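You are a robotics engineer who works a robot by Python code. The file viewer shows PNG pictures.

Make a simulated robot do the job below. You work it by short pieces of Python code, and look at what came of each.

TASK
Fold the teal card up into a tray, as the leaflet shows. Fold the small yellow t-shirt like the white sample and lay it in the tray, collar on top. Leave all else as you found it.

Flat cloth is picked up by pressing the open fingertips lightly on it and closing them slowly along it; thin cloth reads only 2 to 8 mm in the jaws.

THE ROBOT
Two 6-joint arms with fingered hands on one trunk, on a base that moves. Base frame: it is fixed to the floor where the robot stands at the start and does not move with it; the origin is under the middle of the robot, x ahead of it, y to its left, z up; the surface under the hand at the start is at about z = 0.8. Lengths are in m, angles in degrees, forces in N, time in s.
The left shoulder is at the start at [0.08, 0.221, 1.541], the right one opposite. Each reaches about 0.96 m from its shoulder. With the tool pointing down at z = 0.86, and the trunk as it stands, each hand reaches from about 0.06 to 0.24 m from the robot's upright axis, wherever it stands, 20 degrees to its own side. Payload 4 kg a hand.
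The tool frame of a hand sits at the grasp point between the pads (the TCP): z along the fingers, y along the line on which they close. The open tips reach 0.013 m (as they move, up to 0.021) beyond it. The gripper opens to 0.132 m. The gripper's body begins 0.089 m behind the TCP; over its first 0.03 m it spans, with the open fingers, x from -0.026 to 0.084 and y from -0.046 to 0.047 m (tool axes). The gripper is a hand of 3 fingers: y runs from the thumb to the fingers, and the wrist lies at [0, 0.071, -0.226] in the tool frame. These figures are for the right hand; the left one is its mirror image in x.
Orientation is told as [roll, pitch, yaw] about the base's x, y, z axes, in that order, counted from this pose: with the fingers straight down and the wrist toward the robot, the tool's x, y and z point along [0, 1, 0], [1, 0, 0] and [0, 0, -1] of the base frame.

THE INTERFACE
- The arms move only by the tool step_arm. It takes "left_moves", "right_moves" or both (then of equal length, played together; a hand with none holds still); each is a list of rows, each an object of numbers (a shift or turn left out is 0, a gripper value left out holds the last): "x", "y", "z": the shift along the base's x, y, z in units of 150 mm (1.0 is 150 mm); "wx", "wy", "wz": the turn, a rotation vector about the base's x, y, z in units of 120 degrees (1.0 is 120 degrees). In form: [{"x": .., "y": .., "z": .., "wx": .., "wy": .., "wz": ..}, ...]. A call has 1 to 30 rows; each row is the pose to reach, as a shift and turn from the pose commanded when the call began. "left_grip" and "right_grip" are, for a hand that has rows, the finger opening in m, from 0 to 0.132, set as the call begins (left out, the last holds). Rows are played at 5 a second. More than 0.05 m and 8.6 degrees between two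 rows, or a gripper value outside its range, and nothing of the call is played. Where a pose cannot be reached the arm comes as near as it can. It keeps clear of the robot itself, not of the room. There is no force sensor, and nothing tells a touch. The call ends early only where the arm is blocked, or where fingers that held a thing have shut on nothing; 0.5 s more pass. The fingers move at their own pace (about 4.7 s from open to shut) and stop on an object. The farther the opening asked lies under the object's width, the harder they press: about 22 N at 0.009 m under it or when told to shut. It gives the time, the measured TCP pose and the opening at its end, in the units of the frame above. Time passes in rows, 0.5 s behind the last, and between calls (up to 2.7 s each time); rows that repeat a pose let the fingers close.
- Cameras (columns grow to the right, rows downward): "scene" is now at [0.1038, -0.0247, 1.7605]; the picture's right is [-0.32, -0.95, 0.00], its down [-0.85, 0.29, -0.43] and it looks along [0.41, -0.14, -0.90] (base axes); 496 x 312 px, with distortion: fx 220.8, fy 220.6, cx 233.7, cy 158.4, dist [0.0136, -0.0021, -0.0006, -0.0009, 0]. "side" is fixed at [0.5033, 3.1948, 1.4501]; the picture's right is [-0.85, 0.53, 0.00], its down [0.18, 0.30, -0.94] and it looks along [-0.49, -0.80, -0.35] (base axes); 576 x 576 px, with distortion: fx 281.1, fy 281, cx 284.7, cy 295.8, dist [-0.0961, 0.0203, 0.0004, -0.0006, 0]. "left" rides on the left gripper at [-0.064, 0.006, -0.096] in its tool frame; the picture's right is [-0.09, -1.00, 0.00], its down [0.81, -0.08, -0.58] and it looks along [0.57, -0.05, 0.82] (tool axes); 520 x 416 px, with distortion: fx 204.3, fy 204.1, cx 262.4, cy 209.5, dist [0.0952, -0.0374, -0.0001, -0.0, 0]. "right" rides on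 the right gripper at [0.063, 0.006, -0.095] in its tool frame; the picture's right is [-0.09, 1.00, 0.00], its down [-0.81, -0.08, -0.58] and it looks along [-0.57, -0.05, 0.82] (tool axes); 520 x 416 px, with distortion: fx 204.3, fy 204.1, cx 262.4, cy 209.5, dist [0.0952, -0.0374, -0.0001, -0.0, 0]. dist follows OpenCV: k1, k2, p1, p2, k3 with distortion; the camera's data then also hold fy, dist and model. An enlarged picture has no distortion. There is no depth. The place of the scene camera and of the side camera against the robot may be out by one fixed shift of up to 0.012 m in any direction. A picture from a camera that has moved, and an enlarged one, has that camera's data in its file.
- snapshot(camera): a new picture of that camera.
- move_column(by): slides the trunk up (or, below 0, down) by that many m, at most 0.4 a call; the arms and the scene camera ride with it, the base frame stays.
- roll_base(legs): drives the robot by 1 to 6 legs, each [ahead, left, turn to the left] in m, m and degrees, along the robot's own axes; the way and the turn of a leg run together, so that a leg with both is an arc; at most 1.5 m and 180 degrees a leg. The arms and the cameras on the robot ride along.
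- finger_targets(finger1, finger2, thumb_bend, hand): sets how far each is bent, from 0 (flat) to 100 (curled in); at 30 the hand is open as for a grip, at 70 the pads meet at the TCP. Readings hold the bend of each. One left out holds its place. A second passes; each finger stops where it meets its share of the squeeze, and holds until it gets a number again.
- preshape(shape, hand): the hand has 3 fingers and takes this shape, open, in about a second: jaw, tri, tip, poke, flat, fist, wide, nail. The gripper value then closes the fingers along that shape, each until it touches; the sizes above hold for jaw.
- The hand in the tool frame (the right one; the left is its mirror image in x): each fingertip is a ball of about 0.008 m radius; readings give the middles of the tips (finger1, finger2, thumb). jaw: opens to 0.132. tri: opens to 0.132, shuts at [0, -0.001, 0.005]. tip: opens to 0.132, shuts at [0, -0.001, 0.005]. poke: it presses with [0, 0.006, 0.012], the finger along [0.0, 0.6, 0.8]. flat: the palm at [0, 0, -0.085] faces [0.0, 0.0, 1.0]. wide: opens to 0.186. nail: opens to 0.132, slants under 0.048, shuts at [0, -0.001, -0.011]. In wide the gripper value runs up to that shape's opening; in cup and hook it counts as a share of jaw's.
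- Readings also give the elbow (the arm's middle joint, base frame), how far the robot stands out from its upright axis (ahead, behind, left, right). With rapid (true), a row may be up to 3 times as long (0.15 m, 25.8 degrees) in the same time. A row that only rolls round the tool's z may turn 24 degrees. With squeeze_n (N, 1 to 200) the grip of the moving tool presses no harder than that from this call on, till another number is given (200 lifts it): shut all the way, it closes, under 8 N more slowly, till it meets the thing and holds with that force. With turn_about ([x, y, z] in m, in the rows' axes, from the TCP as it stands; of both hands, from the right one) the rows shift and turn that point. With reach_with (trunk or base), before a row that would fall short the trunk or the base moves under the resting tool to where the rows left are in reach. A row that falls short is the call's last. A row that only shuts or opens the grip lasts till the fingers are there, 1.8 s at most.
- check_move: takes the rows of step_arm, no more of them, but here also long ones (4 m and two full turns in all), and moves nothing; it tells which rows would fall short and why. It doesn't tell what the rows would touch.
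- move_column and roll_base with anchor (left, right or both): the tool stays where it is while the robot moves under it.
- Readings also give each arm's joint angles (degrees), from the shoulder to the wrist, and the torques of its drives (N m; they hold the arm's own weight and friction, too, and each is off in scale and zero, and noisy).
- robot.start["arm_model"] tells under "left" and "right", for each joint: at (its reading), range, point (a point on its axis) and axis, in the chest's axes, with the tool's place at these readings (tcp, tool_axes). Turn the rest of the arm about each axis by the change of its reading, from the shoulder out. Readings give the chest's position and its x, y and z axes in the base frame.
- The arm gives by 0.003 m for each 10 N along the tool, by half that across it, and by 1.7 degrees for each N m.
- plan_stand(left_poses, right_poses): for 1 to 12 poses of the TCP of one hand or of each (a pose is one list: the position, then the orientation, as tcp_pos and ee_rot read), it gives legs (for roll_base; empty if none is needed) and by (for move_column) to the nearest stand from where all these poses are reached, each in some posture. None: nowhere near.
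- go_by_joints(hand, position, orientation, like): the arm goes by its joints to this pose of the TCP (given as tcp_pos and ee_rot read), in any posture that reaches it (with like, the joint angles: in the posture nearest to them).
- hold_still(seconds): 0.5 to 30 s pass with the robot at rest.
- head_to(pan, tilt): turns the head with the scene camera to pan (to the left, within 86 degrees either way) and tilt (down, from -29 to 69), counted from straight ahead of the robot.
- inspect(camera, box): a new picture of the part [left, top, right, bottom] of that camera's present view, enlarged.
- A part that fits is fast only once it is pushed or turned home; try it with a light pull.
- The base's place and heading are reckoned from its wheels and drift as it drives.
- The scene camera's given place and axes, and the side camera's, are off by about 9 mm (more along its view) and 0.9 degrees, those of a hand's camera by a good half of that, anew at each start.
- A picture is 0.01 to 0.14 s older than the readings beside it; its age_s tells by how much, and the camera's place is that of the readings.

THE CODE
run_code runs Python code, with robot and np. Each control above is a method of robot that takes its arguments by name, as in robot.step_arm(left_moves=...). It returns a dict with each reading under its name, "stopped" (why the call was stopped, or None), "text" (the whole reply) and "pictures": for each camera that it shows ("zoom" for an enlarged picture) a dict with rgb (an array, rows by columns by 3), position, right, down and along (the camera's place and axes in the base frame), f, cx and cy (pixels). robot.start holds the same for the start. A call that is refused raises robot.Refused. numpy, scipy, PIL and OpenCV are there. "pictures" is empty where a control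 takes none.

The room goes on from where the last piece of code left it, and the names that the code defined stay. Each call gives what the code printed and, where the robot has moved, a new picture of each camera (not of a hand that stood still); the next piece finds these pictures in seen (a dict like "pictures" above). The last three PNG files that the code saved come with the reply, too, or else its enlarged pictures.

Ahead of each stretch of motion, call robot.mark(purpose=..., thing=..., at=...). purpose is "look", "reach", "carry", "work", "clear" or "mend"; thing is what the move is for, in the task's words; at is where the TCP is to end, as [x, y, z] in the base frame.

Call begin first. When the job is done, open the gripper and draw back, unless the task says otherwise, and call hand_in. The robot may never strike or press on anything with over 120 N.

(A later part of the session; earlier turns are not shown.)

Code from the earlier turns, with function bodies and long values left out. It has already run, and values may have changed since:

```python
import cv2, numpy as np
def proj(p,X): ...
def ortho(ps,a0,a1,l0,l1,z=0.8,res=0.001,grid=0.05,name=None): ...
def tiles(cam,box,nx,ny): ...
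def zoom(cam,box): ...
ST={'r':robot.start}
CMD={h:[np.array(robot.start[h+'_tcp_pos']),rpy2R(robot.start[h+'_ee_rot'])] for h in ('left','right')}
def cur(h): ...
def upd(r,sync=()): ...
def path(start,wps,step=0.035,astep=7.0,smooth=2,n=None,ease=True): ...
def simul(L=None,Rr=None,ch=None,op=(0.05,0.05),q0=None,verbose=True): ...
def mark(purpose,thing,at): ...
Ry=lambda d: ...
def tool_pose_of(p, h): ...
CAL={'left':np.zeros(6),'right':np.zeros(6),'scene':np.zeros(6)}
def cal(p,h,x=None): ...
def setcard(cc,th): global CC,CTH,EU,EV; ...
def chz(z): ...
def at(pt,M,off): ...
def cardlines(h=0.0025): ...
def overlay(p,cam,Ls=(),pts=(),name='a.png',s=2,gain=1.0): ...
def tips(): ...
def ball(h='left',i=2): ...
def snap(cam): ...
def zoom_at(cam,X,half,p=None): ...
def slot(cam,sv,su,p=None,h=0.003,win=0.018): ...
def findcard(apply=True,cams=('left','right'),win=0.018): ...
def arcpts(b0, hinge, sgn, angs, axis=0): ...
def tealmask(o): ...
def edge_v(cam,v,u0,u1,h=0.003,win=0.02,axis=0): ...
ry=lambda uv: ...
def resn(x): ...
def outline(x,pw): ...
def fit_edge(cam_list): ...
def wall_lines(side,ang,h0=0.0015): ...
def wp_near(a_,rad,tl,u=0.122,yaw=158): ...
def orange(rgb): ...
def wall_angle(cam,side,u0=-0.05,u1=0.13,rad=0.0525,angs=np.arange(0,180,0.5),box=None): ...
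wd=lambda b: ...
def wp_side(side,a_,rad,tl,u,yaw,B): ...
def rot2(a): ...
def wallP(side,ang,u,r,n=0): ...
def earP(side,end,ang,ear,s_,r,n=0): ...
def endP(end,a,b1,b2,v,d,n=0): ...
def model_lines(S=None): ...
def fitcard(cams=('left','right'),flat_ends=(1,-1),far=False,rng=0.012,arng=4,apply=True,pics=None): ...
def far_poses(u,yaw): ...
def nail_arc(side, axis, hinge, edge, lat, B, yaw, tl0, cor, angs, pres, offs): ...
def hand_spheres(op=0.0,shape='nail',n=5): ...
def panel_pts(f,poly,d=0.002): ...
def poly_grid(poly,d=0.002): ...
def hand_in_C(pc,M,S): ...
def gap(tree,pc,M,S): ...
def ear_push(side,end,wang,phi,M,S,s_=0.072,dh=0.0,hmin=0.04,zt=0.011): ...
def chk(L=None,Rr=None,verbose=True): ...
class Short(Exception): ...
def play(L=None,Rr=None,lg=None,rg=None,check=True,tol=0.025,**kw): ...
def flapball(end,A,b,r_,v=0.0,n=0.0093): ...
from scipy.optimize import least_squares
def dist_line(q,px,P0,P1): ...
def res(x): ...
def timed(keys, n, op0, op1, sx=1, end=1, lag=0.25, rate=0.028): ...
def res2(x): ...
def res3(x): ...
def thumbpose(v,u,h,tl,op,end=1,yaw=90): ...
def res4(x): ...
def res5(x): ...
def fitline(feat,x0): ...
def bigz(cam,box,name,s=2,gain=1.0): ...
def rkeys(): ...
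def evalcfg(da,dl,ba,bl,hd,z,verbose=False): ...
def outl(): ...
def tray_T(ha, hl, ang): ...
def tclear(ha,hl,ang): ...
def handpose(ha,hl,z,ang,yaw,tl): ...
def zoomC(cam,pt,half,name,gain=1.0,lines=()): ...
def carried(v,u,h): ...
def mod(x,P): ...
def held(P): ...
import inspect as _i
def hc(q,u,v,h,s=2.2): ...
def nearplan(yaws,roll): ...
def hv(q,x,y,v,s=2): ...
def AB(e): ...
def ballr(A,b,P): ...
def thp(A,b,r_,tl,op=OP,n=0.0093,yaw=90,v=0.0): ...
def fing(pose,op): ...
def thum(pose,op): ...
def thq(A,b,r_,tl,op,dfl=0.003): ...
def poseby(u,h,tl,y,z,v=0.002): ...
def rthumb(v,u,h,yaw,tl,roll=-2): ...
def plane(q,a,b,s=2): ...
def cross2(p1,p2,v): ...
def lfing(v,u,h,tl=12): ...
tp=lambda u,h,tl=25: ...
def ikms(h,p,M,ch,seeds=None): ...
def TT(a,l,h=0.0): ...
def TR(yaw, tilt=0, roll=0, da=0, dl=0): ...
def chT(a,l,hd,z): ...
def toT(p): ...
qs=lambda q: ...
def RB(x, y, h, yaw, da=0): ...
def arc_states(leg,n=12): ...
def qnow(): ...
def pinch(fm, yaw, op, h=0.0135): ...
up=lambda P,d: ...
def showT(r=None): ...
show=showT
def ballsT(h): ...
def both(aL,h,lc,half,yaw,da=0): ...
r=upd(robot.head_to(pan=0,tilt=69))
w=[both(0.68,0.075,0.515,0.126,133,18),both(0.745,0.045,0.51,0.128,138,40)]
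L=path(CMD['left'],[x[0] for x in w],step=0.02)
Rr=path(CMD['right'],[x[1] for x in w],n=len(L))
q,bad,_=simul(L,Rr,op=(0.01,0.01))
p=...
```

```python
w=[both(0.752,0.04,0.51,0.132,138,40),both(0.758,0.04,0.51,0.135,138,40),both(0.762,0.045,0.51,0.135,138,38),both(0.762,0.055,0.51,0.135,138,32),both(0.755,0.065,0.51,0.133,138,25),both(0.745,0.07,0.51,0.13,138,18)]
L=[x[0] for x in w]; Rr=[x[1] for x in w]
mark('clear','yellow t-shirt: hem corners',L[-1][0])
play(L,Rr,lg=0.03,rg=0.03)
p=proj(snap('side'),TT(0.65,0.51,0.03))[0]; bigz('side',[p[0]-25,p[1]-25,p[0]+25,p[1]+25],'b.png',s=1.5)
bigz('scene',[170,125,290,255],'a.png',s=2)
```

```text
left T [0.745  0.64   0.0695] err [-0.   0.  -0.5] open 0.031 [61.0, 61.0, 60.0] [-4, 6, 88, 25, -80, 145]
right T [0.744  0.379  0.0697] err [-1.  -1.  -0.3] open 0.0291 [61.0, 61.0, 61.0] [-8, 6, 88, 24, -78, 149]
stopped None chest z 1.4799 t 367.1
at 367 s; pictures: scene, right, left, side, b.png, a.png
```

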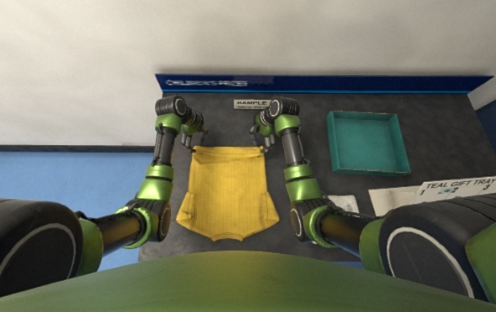

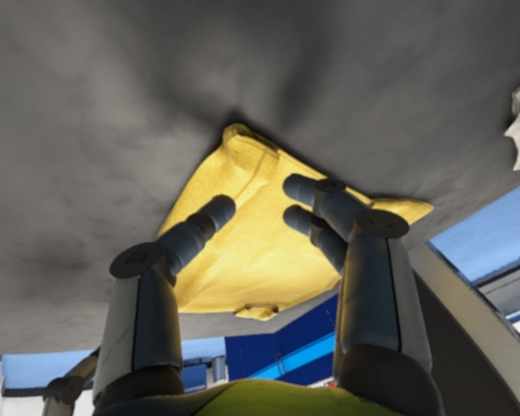

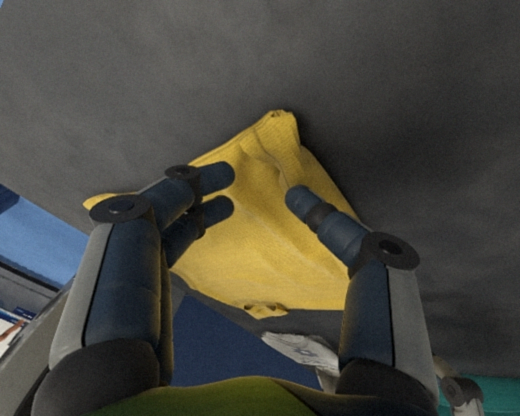

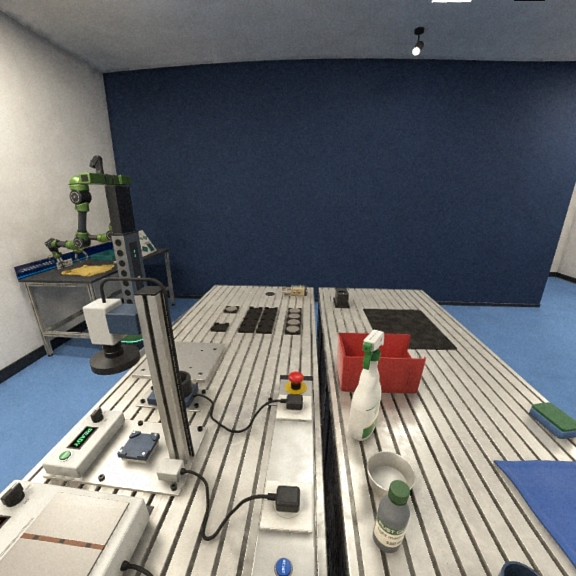

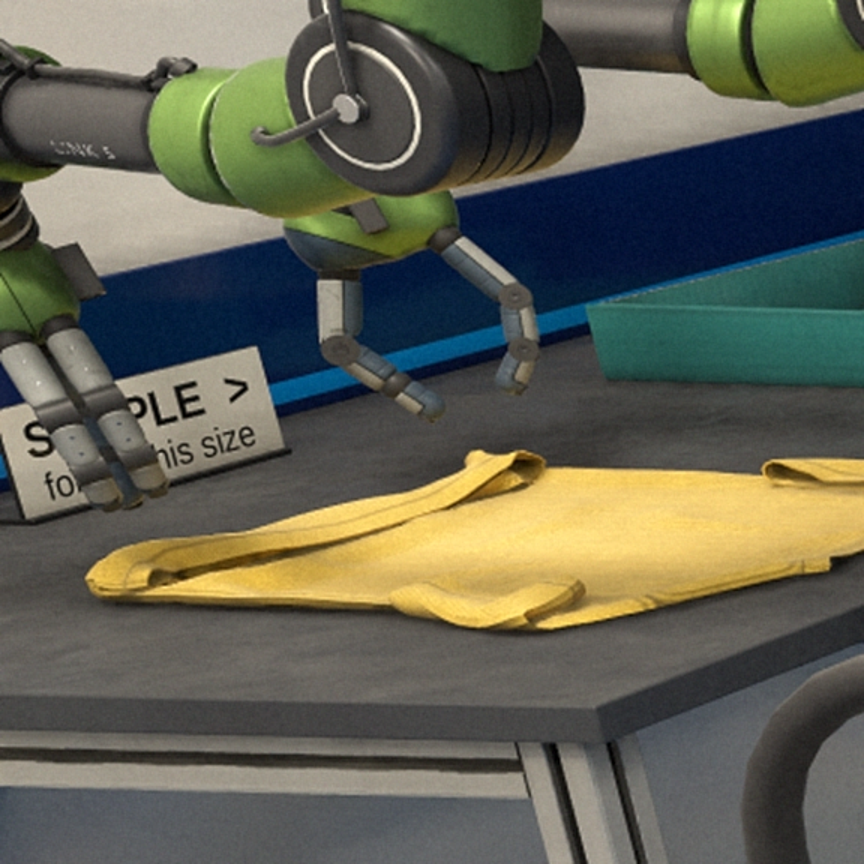

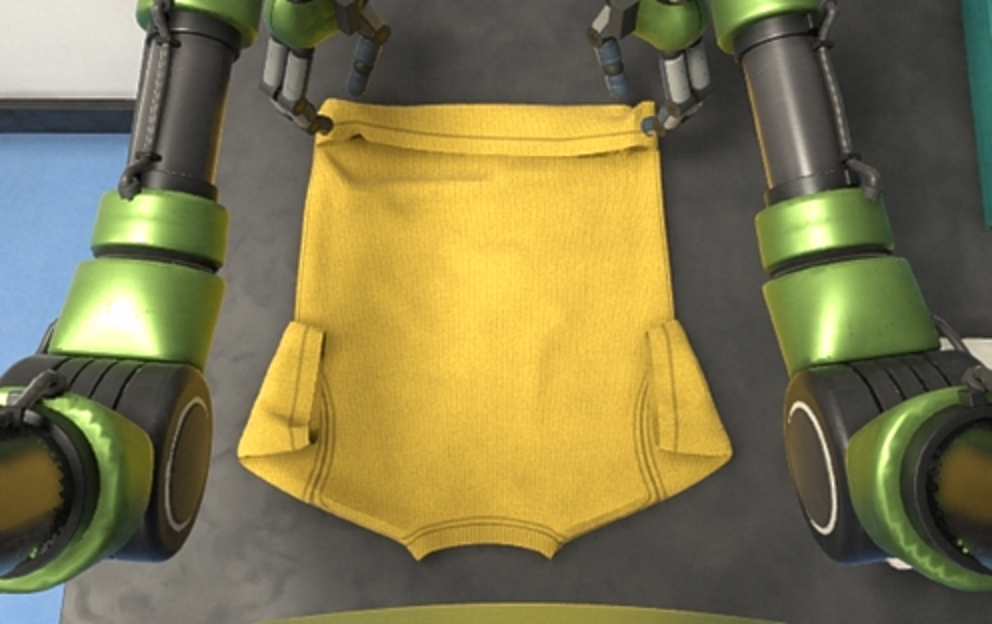

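```python
def ballsB(h):
    p,M=cur(h); return [p+M@np.array(t) for t in ST['r'][h+'_fingertips']]
zl=zoom('scene',[180,125,220,157]); zr=zoom('scene',[243,125,283,157])
overlay(zl,'scene',[],pts=ballsB('left'),name='a.png',s=1.5); overlay(zr,'scene',[],pts=ballsB('right'),name='b.png',s=1.5)
print(proj(zl,np.array(ballsB('left')))*1.5,proj(zr,np.array(ballsB('right')))*1.5)
SC=tiles('scene',[165,135,295,255],2,2)
_=ortho(SC,0.3,0.85,0.2,0.8,0.805,0.0006,0.05,'c.png')
```

```text
[[258.832  305.5204]
 [317.1193 346.8923]
 [415.4464 230.0027]] [[444.7845 311.2303]
 [384.6311 349.6849]
 [292.507  236.0244]]
at 367 s; pictures: a.png, b.png, c.png
```

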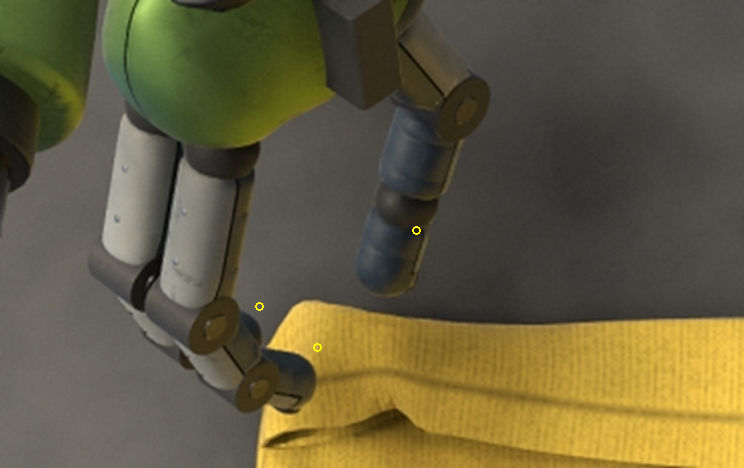

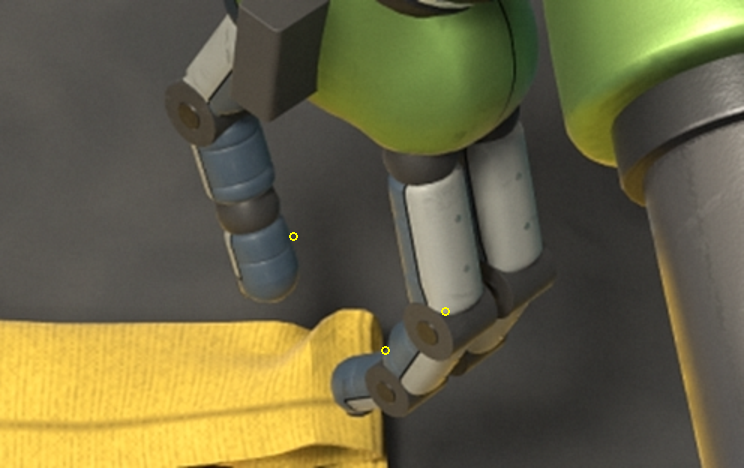

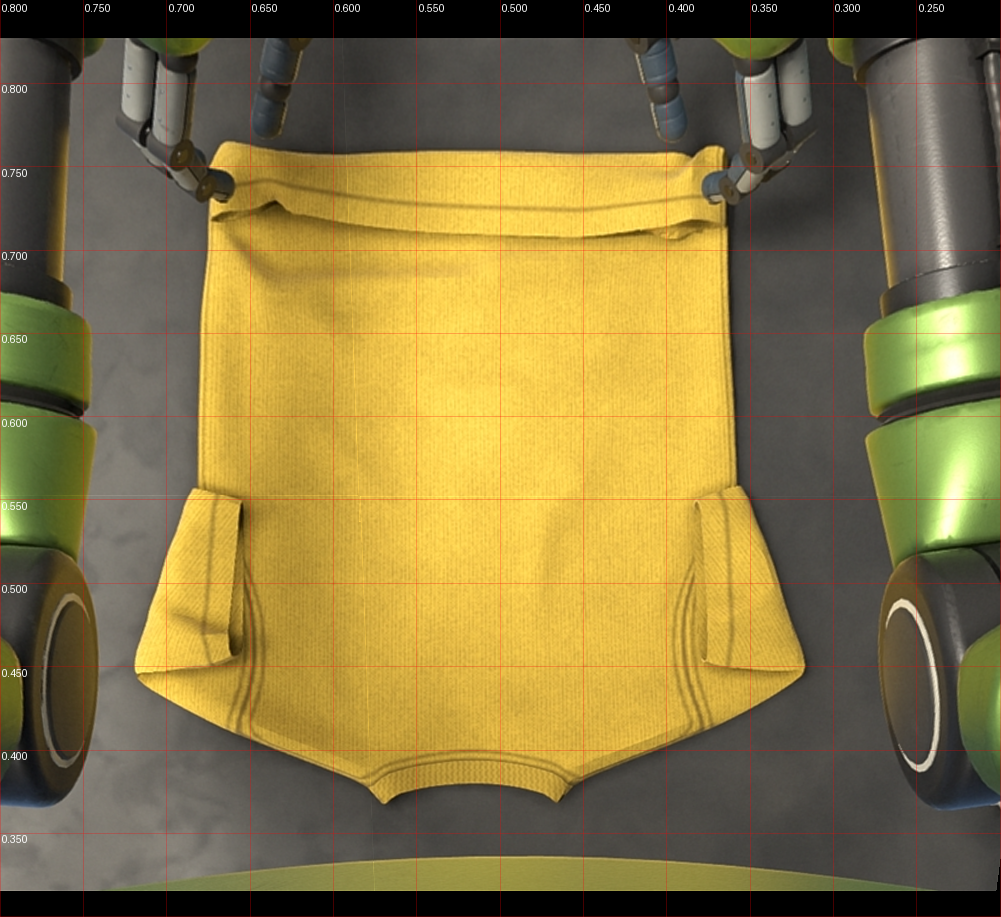

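```python
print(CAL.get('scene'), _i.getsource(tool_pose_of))
BLl=ballsB('left'); BRr=ballsB('right')
SOBS=[(zl,BLl[2],(386,268),1.5),(zl,BLl[1],(288,383),1.5),(zr,BRr[2],(268,273),1.5),(zr,BRr[1],(358,386),1.5)]
def fitscene():
    def f(x):
        e=[]
        for z,X,uv,s in SOBS:
            q=cal(z,'scene',x); d=np.linalg.norm(X-q['position'])
            e+=list(((proj(q,X)[0]+0.5)-np.array(uv)/s)/q['f']*d/0.001)
        return np.r_[e,x[:3]/0.012,x[3:]/0.007]
    r=least_squares(f,np.zeros(6)); print(np.round(r.x,4),np.round(r.fun,1)); return r.x
XS=fitscene(); CAL['scene']=XS
def sortho(name,a0=0.3,a1=0.87,l0=0.2,l1=0.8,z=0.805,res=0.0006):
    s=cal(snap('scene'),'scene'); uv=proj(s,np.array([TT(a,l,z-0.8) for a in (a0,a1) for l in (l0,l1)]))
    box=[max(2,uv[:,0].min()),max(2,uv[:,1].min()),min(493,uv[:,0].max()),min(309,uv[:,1].max())]
    ps=[cal(p,'scene') for p in tiles('scene',box,2,2)]
    ortho(ps,a0,a1,l0,l1,z,res,0.05,name); return ps
def hortho(h,name,a0=0.3,a1=0.87,l0=0.2,l1=0.8,z=0.805,res=0.0006):
    ps=[cal(p,h) for p in tiles(h,[4,4,516,412],3,3)]
    ortho(ps,a0,a1,l0,l1,z,res,0.05,name); return ps
_=sortho('a.png'); _=hortho('left','b.png',0.6,0.85,0.45,0.75,0.81,0.0004); _=hortho('right','c.png',0.6,0.85,0.28,0.58,0.81,0.0004)
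```

```text
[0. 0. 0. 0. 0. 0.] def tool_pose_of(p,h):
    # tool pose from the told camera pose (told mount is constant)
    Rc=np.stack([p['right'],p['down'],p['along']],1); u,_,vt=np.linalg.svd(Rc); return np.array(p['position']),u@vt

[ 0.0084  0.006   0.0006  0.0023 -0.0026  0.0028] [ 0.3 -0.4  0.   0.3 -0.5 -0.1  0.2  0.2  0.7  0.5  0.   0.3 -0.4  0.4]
at 367 s; pictures: a.png, b.png, c.png
```

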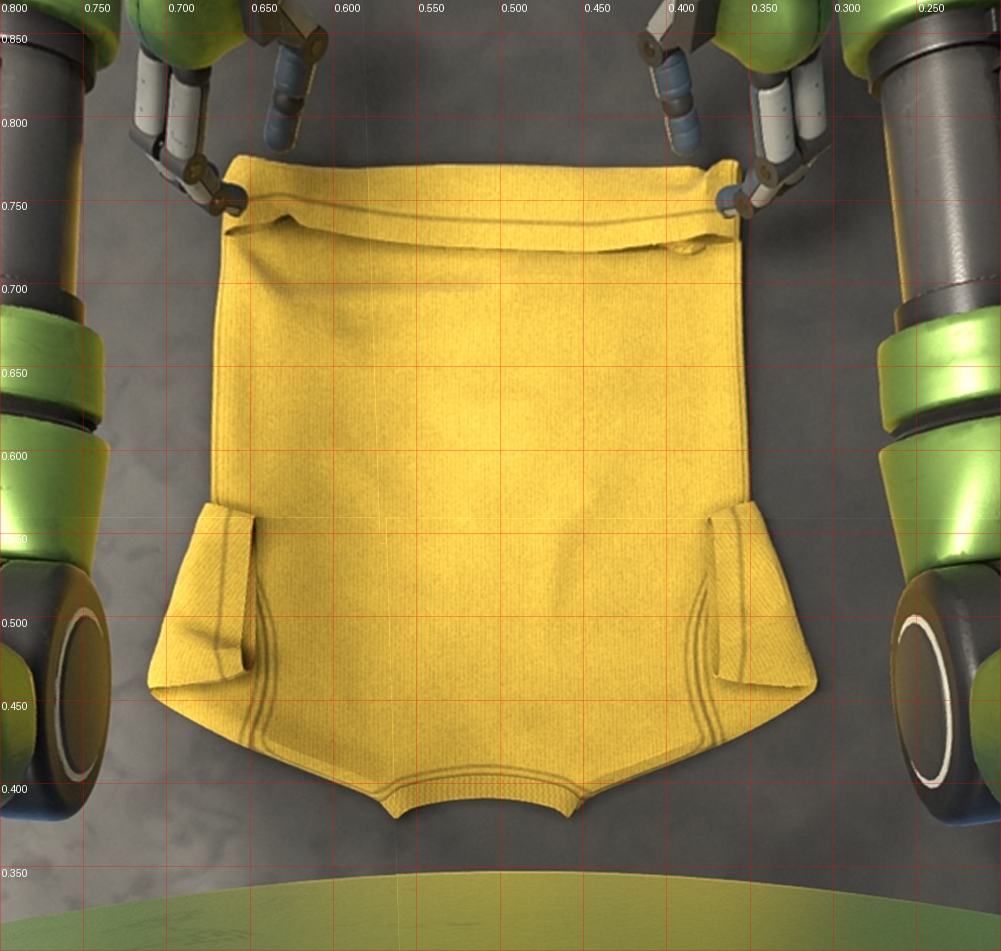

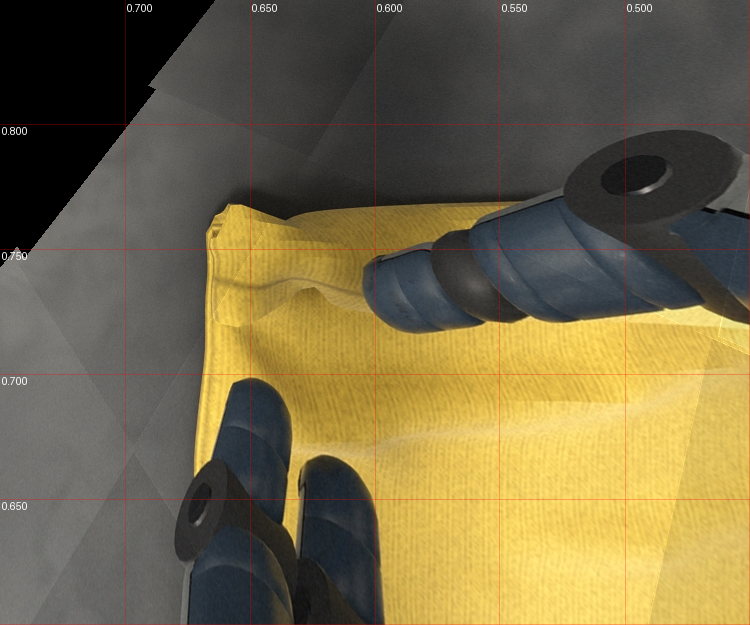

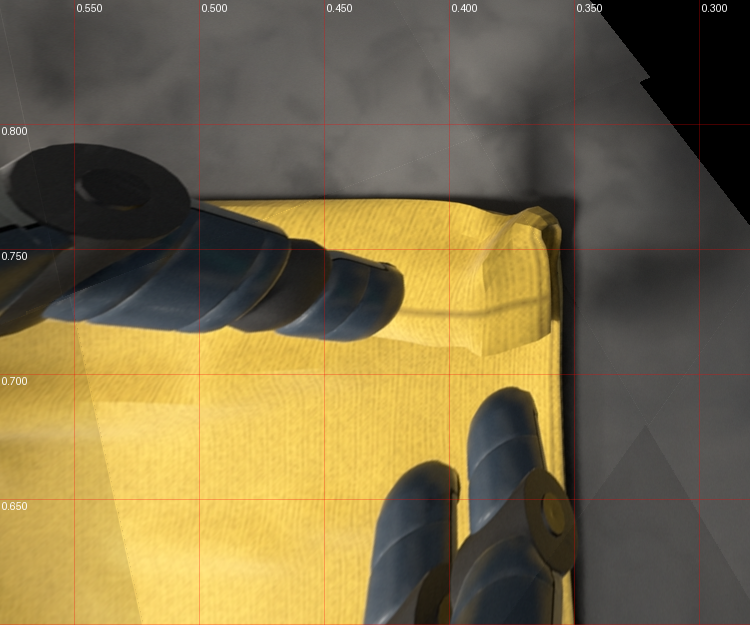

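```python
w=[both(0.69,0.06,0.511,0.10,120,5),both(0.665,0.03,0.511,0.085,105,0),both(0.685,0.0195,0.511,0.085,105,0)]
L=path(CMD['left'],[x[0] for x in w],step=0.03); Rr=path(CMD['right'],[x[1] for x in w],n=len(L))
for a in np.arange(0.70,0.776,0.015):
    x=both(a,0.0195,0.511,0.085,105,0); L.append(x[0]); Rr.append(x[1])
q,bad,_=simul(L,Rr,op=(0.03,0.03))
mark('work','yellow t-shirt: smooth the hem flat',TT(0.80,0.596,0.02))
if not bad:
    play(L,Rr)
    p=proj(snap('side'),TT(0.7,0.51,0.03))[0]; bigz('side',[p[0]-22,p[1]-22,p[0]+22,p[1]+22],'b.png',s=1.5)
    _=sortho('a.png')
```

```text
n 14 bad [] {'l-leaf': (0.651, 'wrist', 6), 'l-board': (0.199, 'cam', 13), 'r-leaf': (0.328, 'elb', 0), 'r-board': (0.199, 'cam', 13), 'arms': (0.047, 't/t', 7)} maxjump {'left': 6, 'right': 6} end q {'left': array([ -7.,   7.,  78.,  39., -72., 104.]), 'right': array([-11.,   8.,  77.,  38., -69., 107.])}
left T [0.7759 0.5958 0.0189] err [ 0.9 -0.2 -0.6] open 0.031 [61.0, 61.0, 60.0] [-7, 6, 79, 39, -72, 104]
right T [0.7741 0.425  0.0192] err [-0.9 -1.  -0.3] open 0.0291 [61.0, 61.0, 61.0] [-11, 7, 78, 38, -70, 107]
stopped None chest z 1.48 t 371.2
at 371 s; pictures: scene, right, left, side, b.png, a.png
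```

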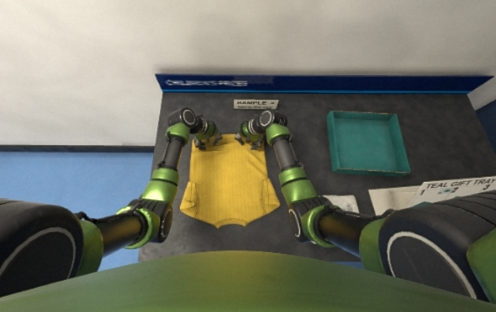

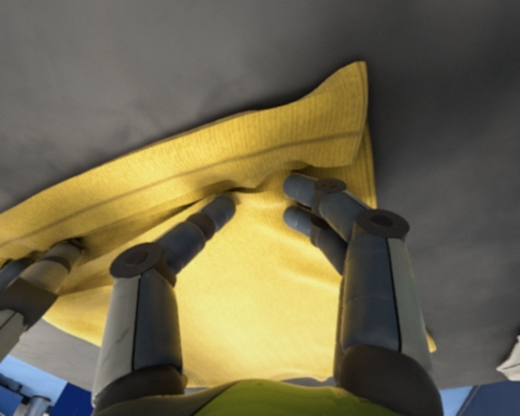

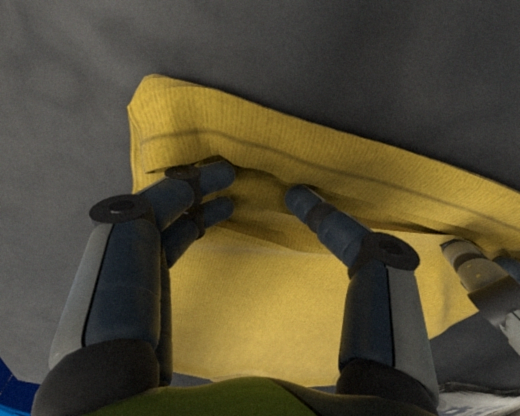

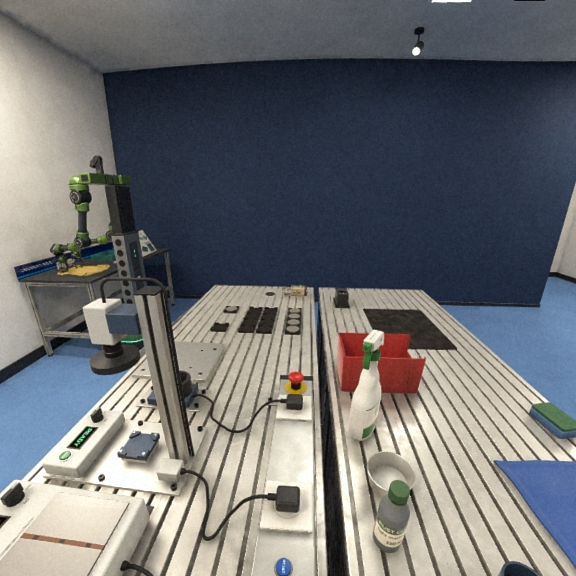

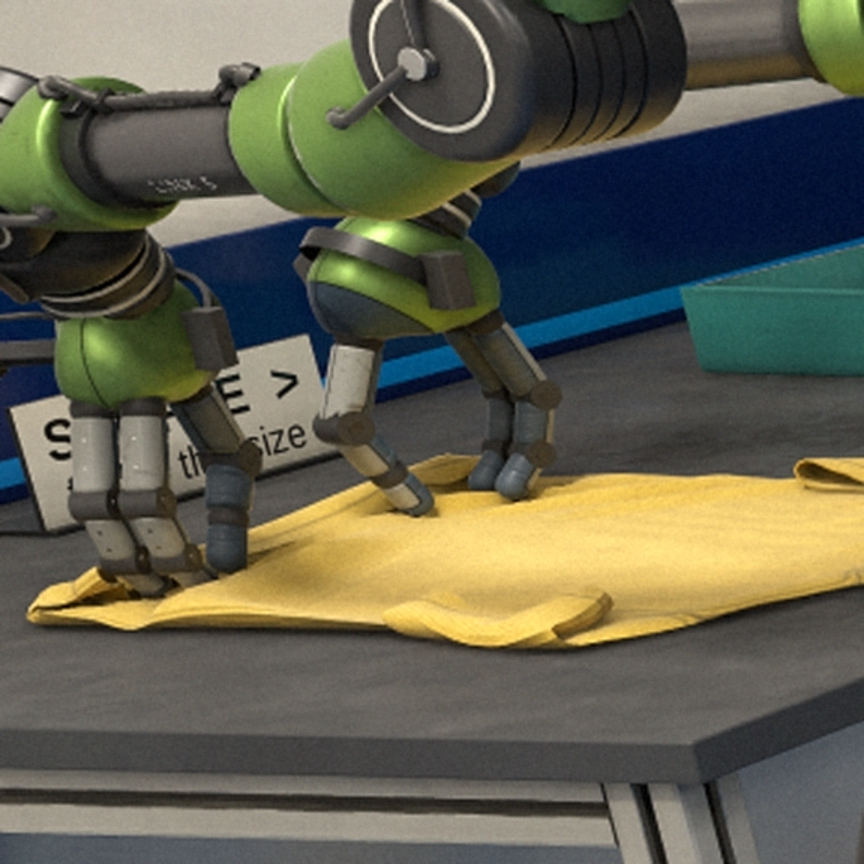

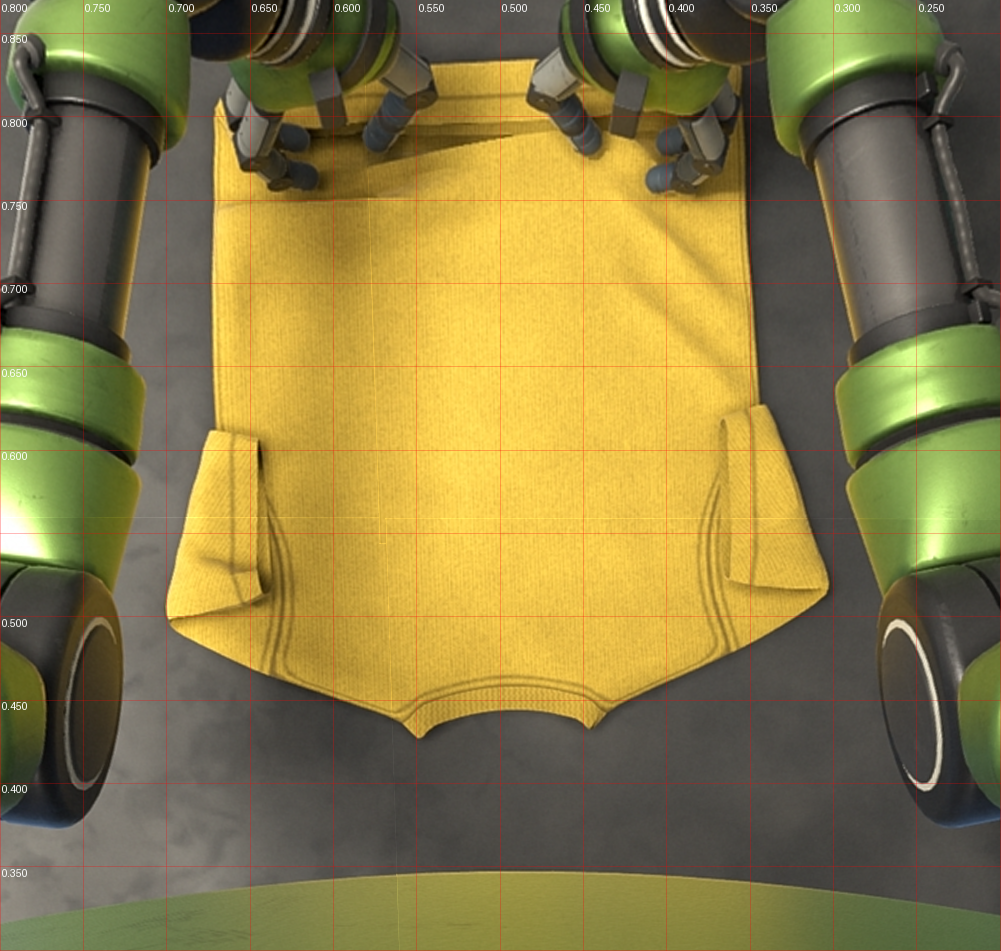

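```python
bigz('left',[130,100,350,260],'a.png',s=2,gain=1.4); bigz('right',[170,100,390,260],'b.png',s=2,gain=1.0)
p=proj(snap('side'),TT(0.78,0.55,0.02))[0]; bigz('side',[p[0]-13,p[1]-13,p[0]+13,p[1]+13],'c.png',s=1.5)
print(ballsT('left'),ballsT('right'))
```

```text
[[0.7814 0.6216 0.0141]
 [0.759  0.6148 0.0136]
 [0.7824 0.5724 0.0142]] [[0.7798 0.3992 0.0134]
 [0.7568 0.406  0.0145]
 [0.7803 0.4485 0.0152]]
at 371 s; pictures: a.png, b.png, c.png
```

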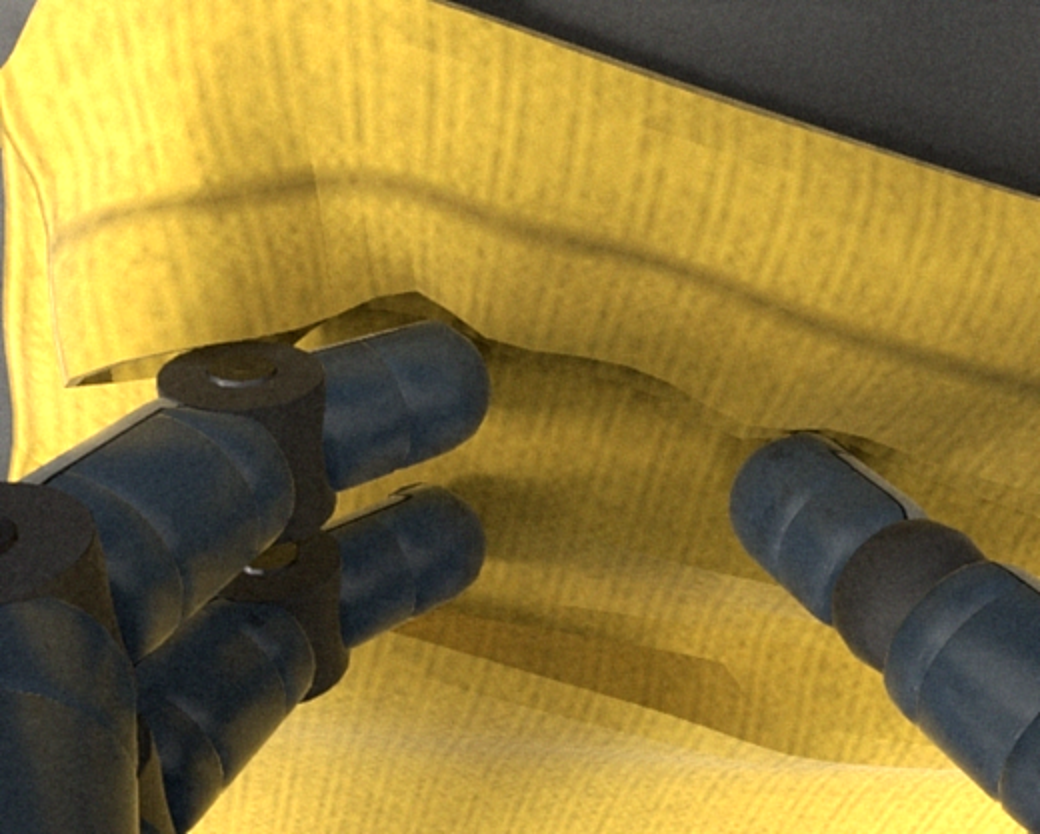

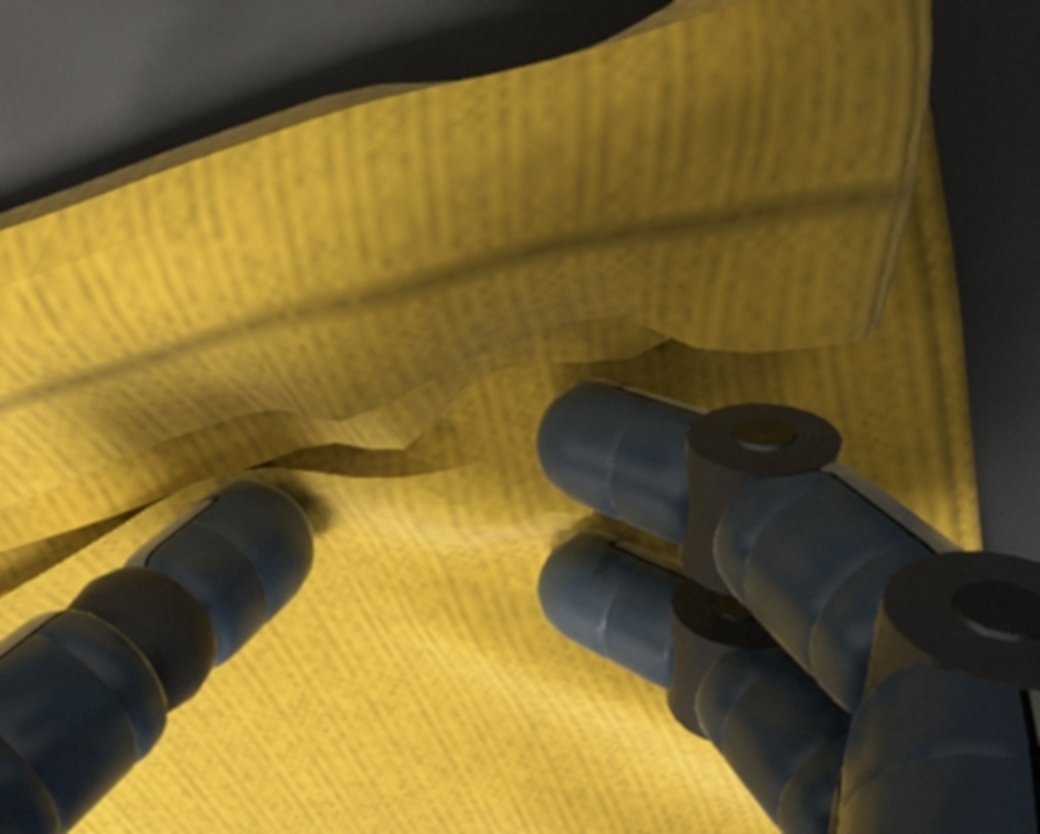

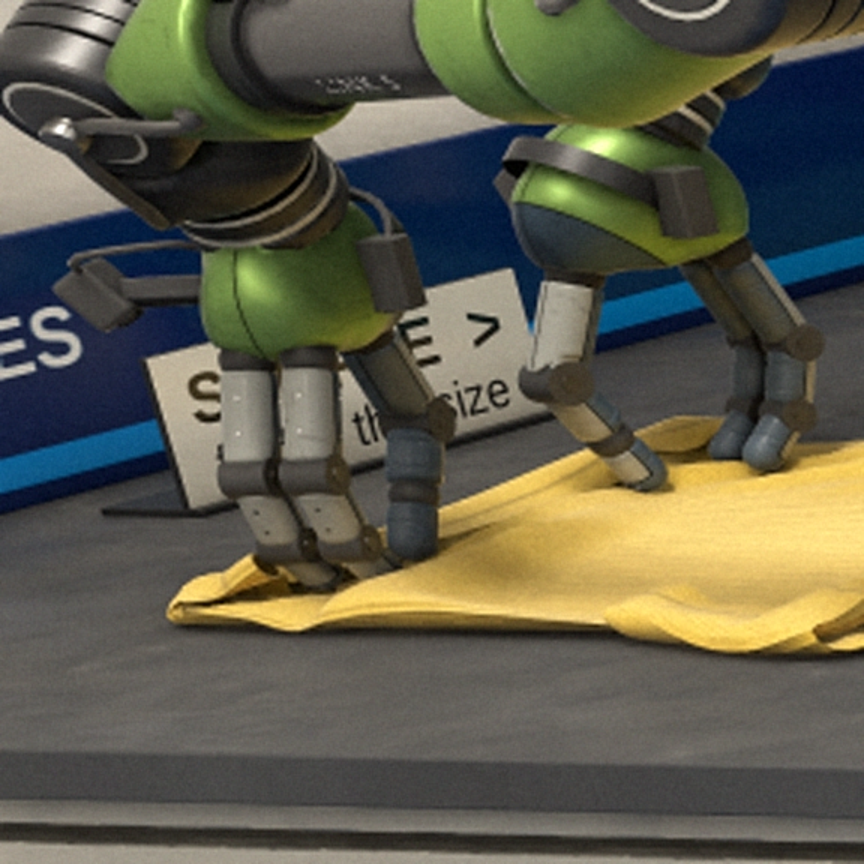

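```python
w=[both(a,h,0.511,0.085,105,0) for a,h in ((0.778,0.0225),(0.785,0.025),(0.794,0.029),(0.806,0.034),(0.820,0.038),(0.836,0.041),(0.852,0.046),(0.858,0.06))]
L=[x[0] for x in w]; Rr=[x[1] for x in w]
q,bad,_=simul(L,Rr,op=(0.03,0.03))
mark('work','yellow t-shirt: smooth the hem flat',L[-1][0])
if not bad:
    play(L,Rr)
    p=proj(snap('side'),TT(0.8,0.51,0.03))[0]; bigz('side',[p[0]-22,p[1]-22,p[0]+22,p[1]+22],'b.png',s=1.5)
    _=sortho('a.png',a0=0.35,a1=0.93)
```

```text
n 8 bad [] {'l-leaf': (0.679, 'wrist', 0), 'l-board': (0.122, 'cam', 7), 'r-leaf': (0.335, 'elb', 0), 'r-board': (0.122, 'cam', 7), 'arms': (0.047, 't/t', 0)} maxjump {'left': 3, 'right': 3} end q {'left': array([ -6.,  20.,  67.,  38., -75., 105.]), 'right': array([ -9.,  20.,  66.,  38., -72., 107.])}
left T [0.8589 0.5953 0.0585] err [ 0.9 -0.7 -1.5] open 0.031 [61.0, 61.0, 60.0] [-6, 19, 68, 38, -75, 105]
right T [0.8569 0.4256 0.0598] err [-1.1 -0.4 -0.2] open 0.0291 [61.0, 61.0, 61.0] [-10, 20, 68, 38, -72, 108]
stopped None chest z 1.4799 t 373.5
at 374 s; pictures: scene, right, left, side, b.png, a.png
```

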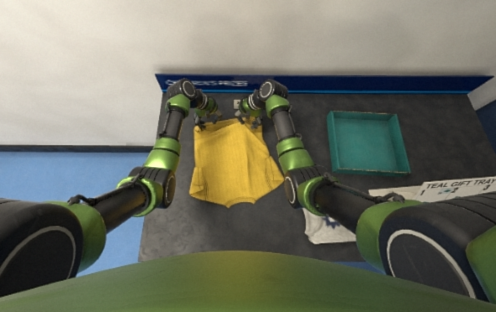

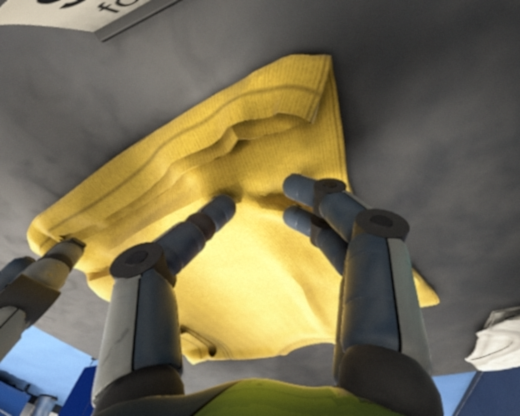

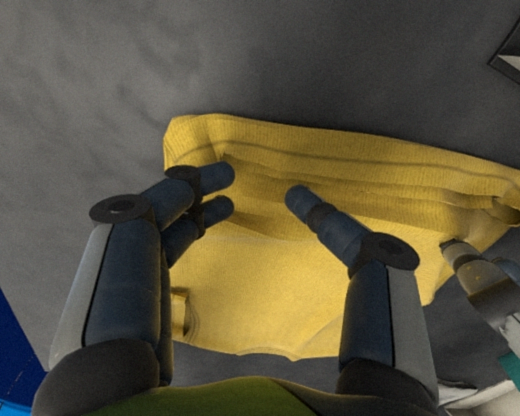

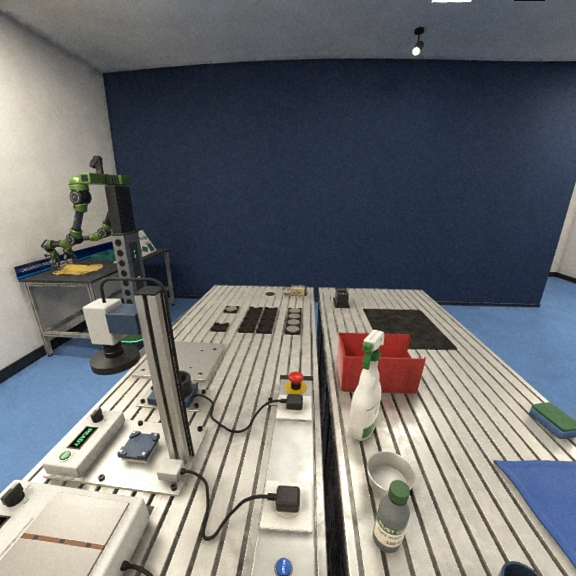

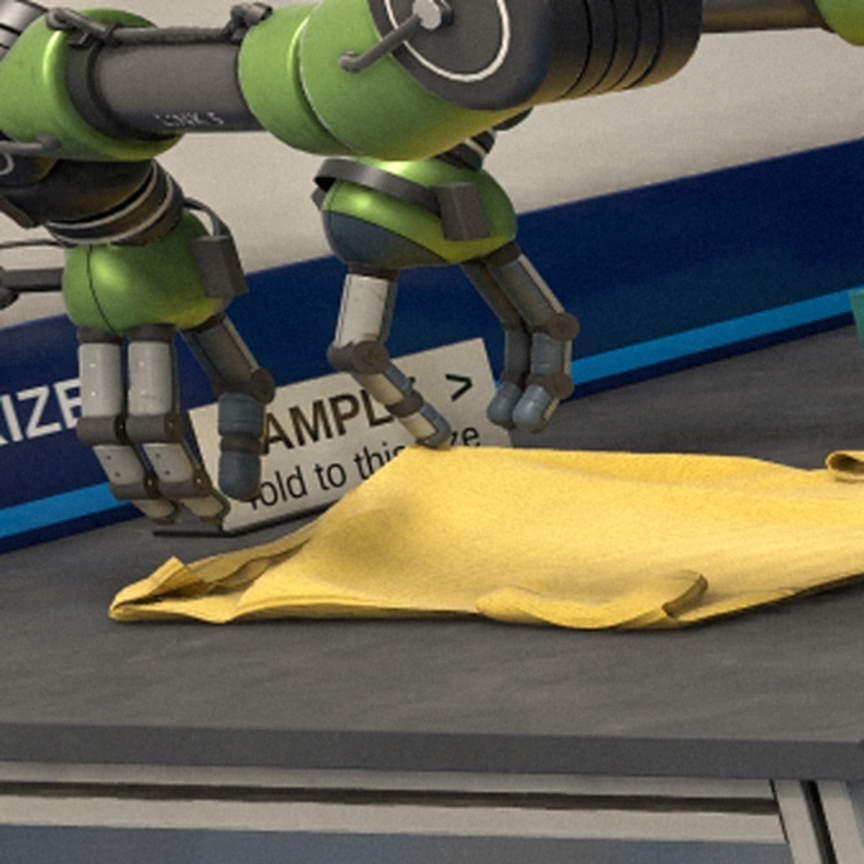

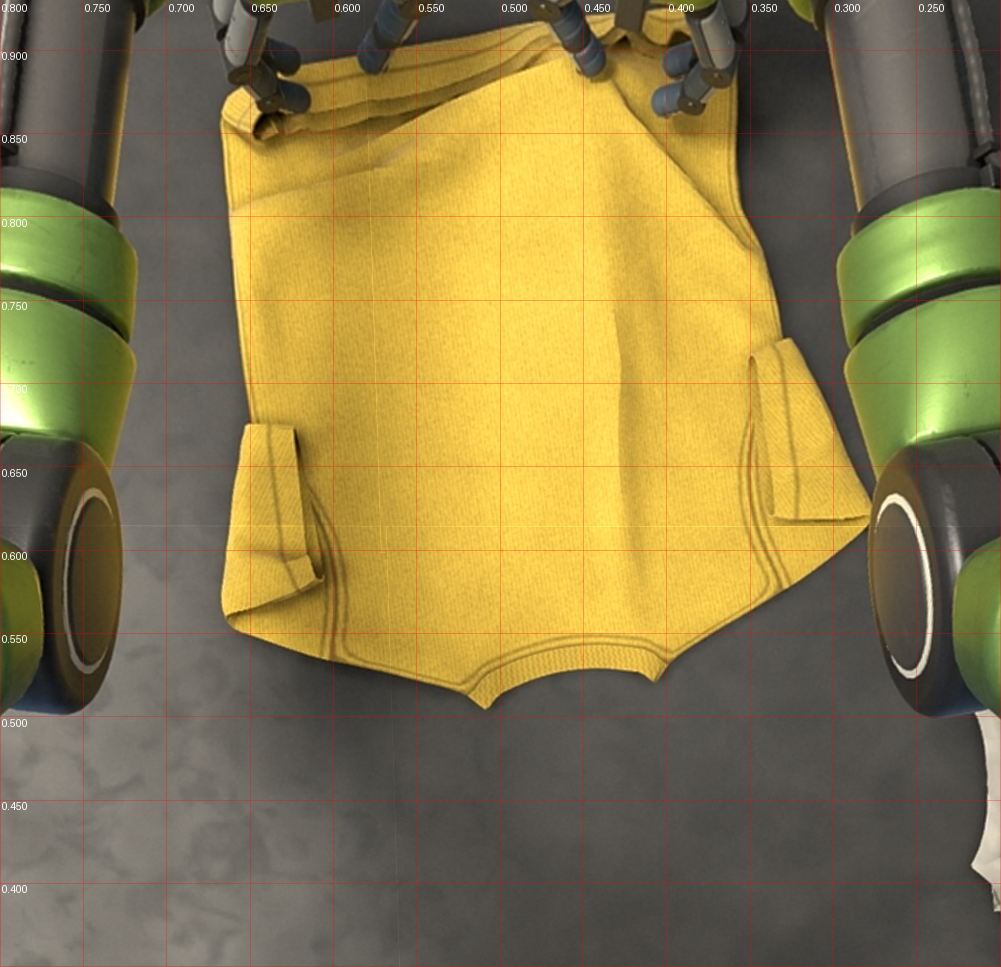

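```python
bigz('right',[195,165,275,229],'a.png',s=2,gain=1.0)
p=proj(snap('side'),ballsB('right')[2])[0]; bigz('side',[p[0]-8,p[1]-6,p[0]+8,p[1]+10],'b.png',s=1.5)
zoomC('scene',ballsB('right')[2],10,'c.png')
```

```text
at 374 s; pictures: a.png, b.png, c.png
```

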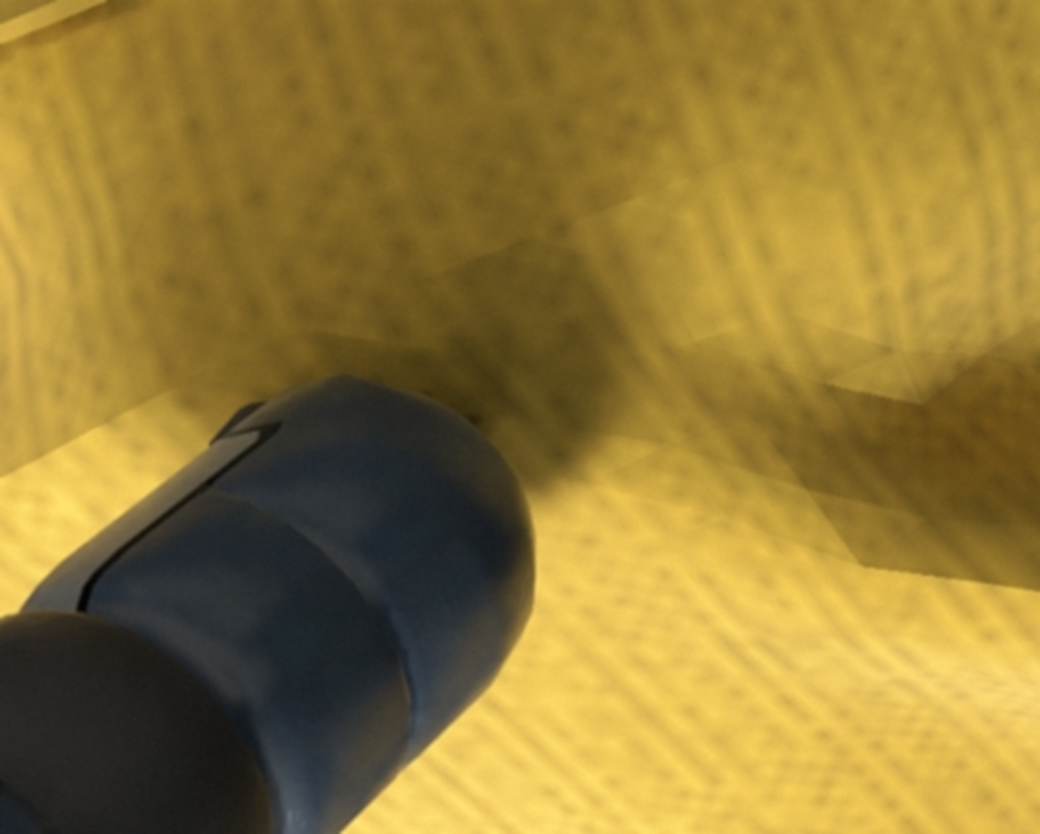

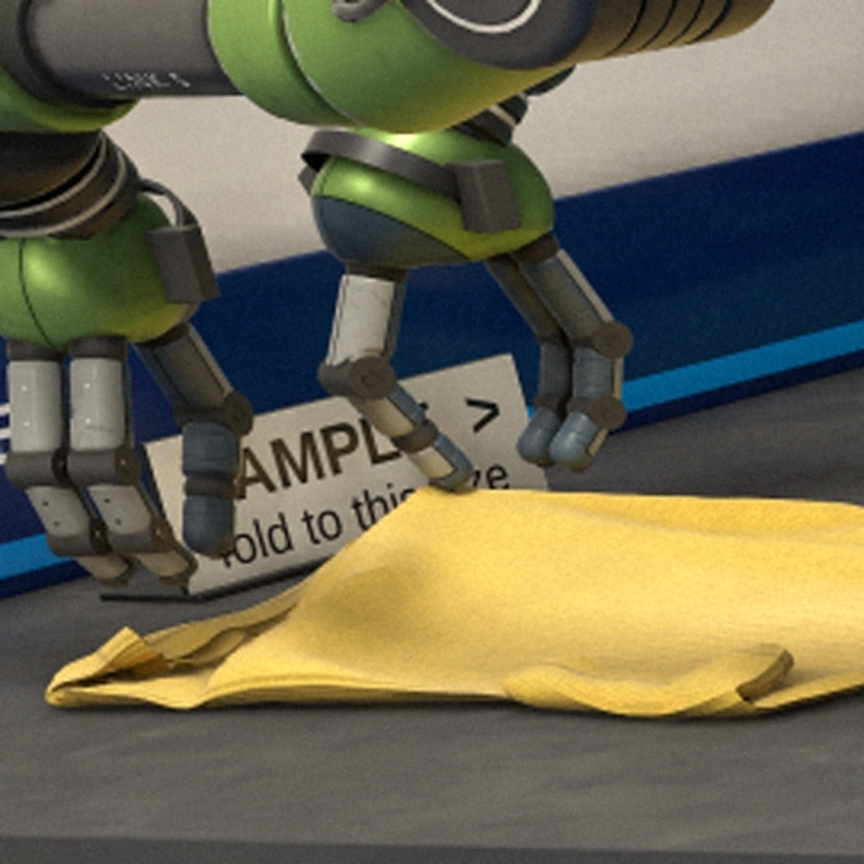

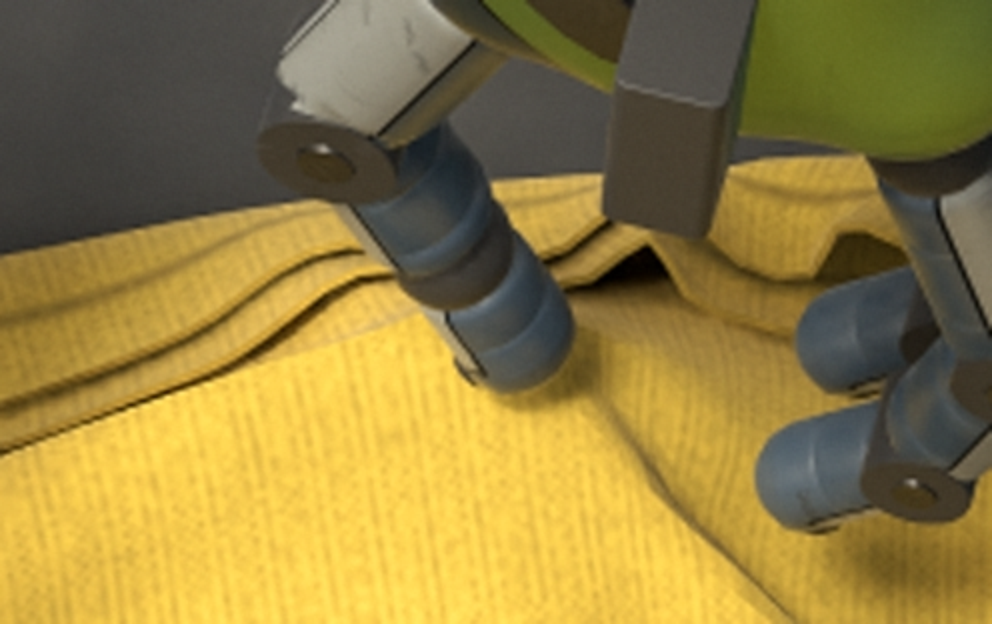

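```python
p0,M0=CMD['right']
Rr=path(CMD['right'],[[TT(0.845,0.405,0.065),TR(-100)]],n=8)
Lq=path(CMD['left'],[[TT(0.835,0.60,0.06),TR(103)]],n=8)
mark('mend','yellow t-shirt: free it from the right thumb',Rr[-1][0])
play(Lq,Rr,lg=0.10,rg=0.114)
p=proj(snap('side'),TT(0.8,0.51,0.03))[0]; bigz('side',[p[0]-22,p[1]-22,p[0]+22,p[1]+22],'b.png',s=1.5)
_=sortho('a.png',a0=0.42,a1=1.0)
```

```text
left T [0.8357 0.5992 0.0587] err [ 0.7 -0.8 -1.3] open 0.1005 [40.0, 40.0, 39.0] [-6, 16, 74, 39, -77, 104]
right T [0.8439 0.4045 0.0645] err [-1.1 -0.5 -0.5] open 0.113 [35.0, 35.0, 36.0] [-7, 18, 72, 39, -78, 103]
stopped None chest z 1.4799 t 375.6
at 376 s; pictures: scene, right, left, side, b.png, a.png
```

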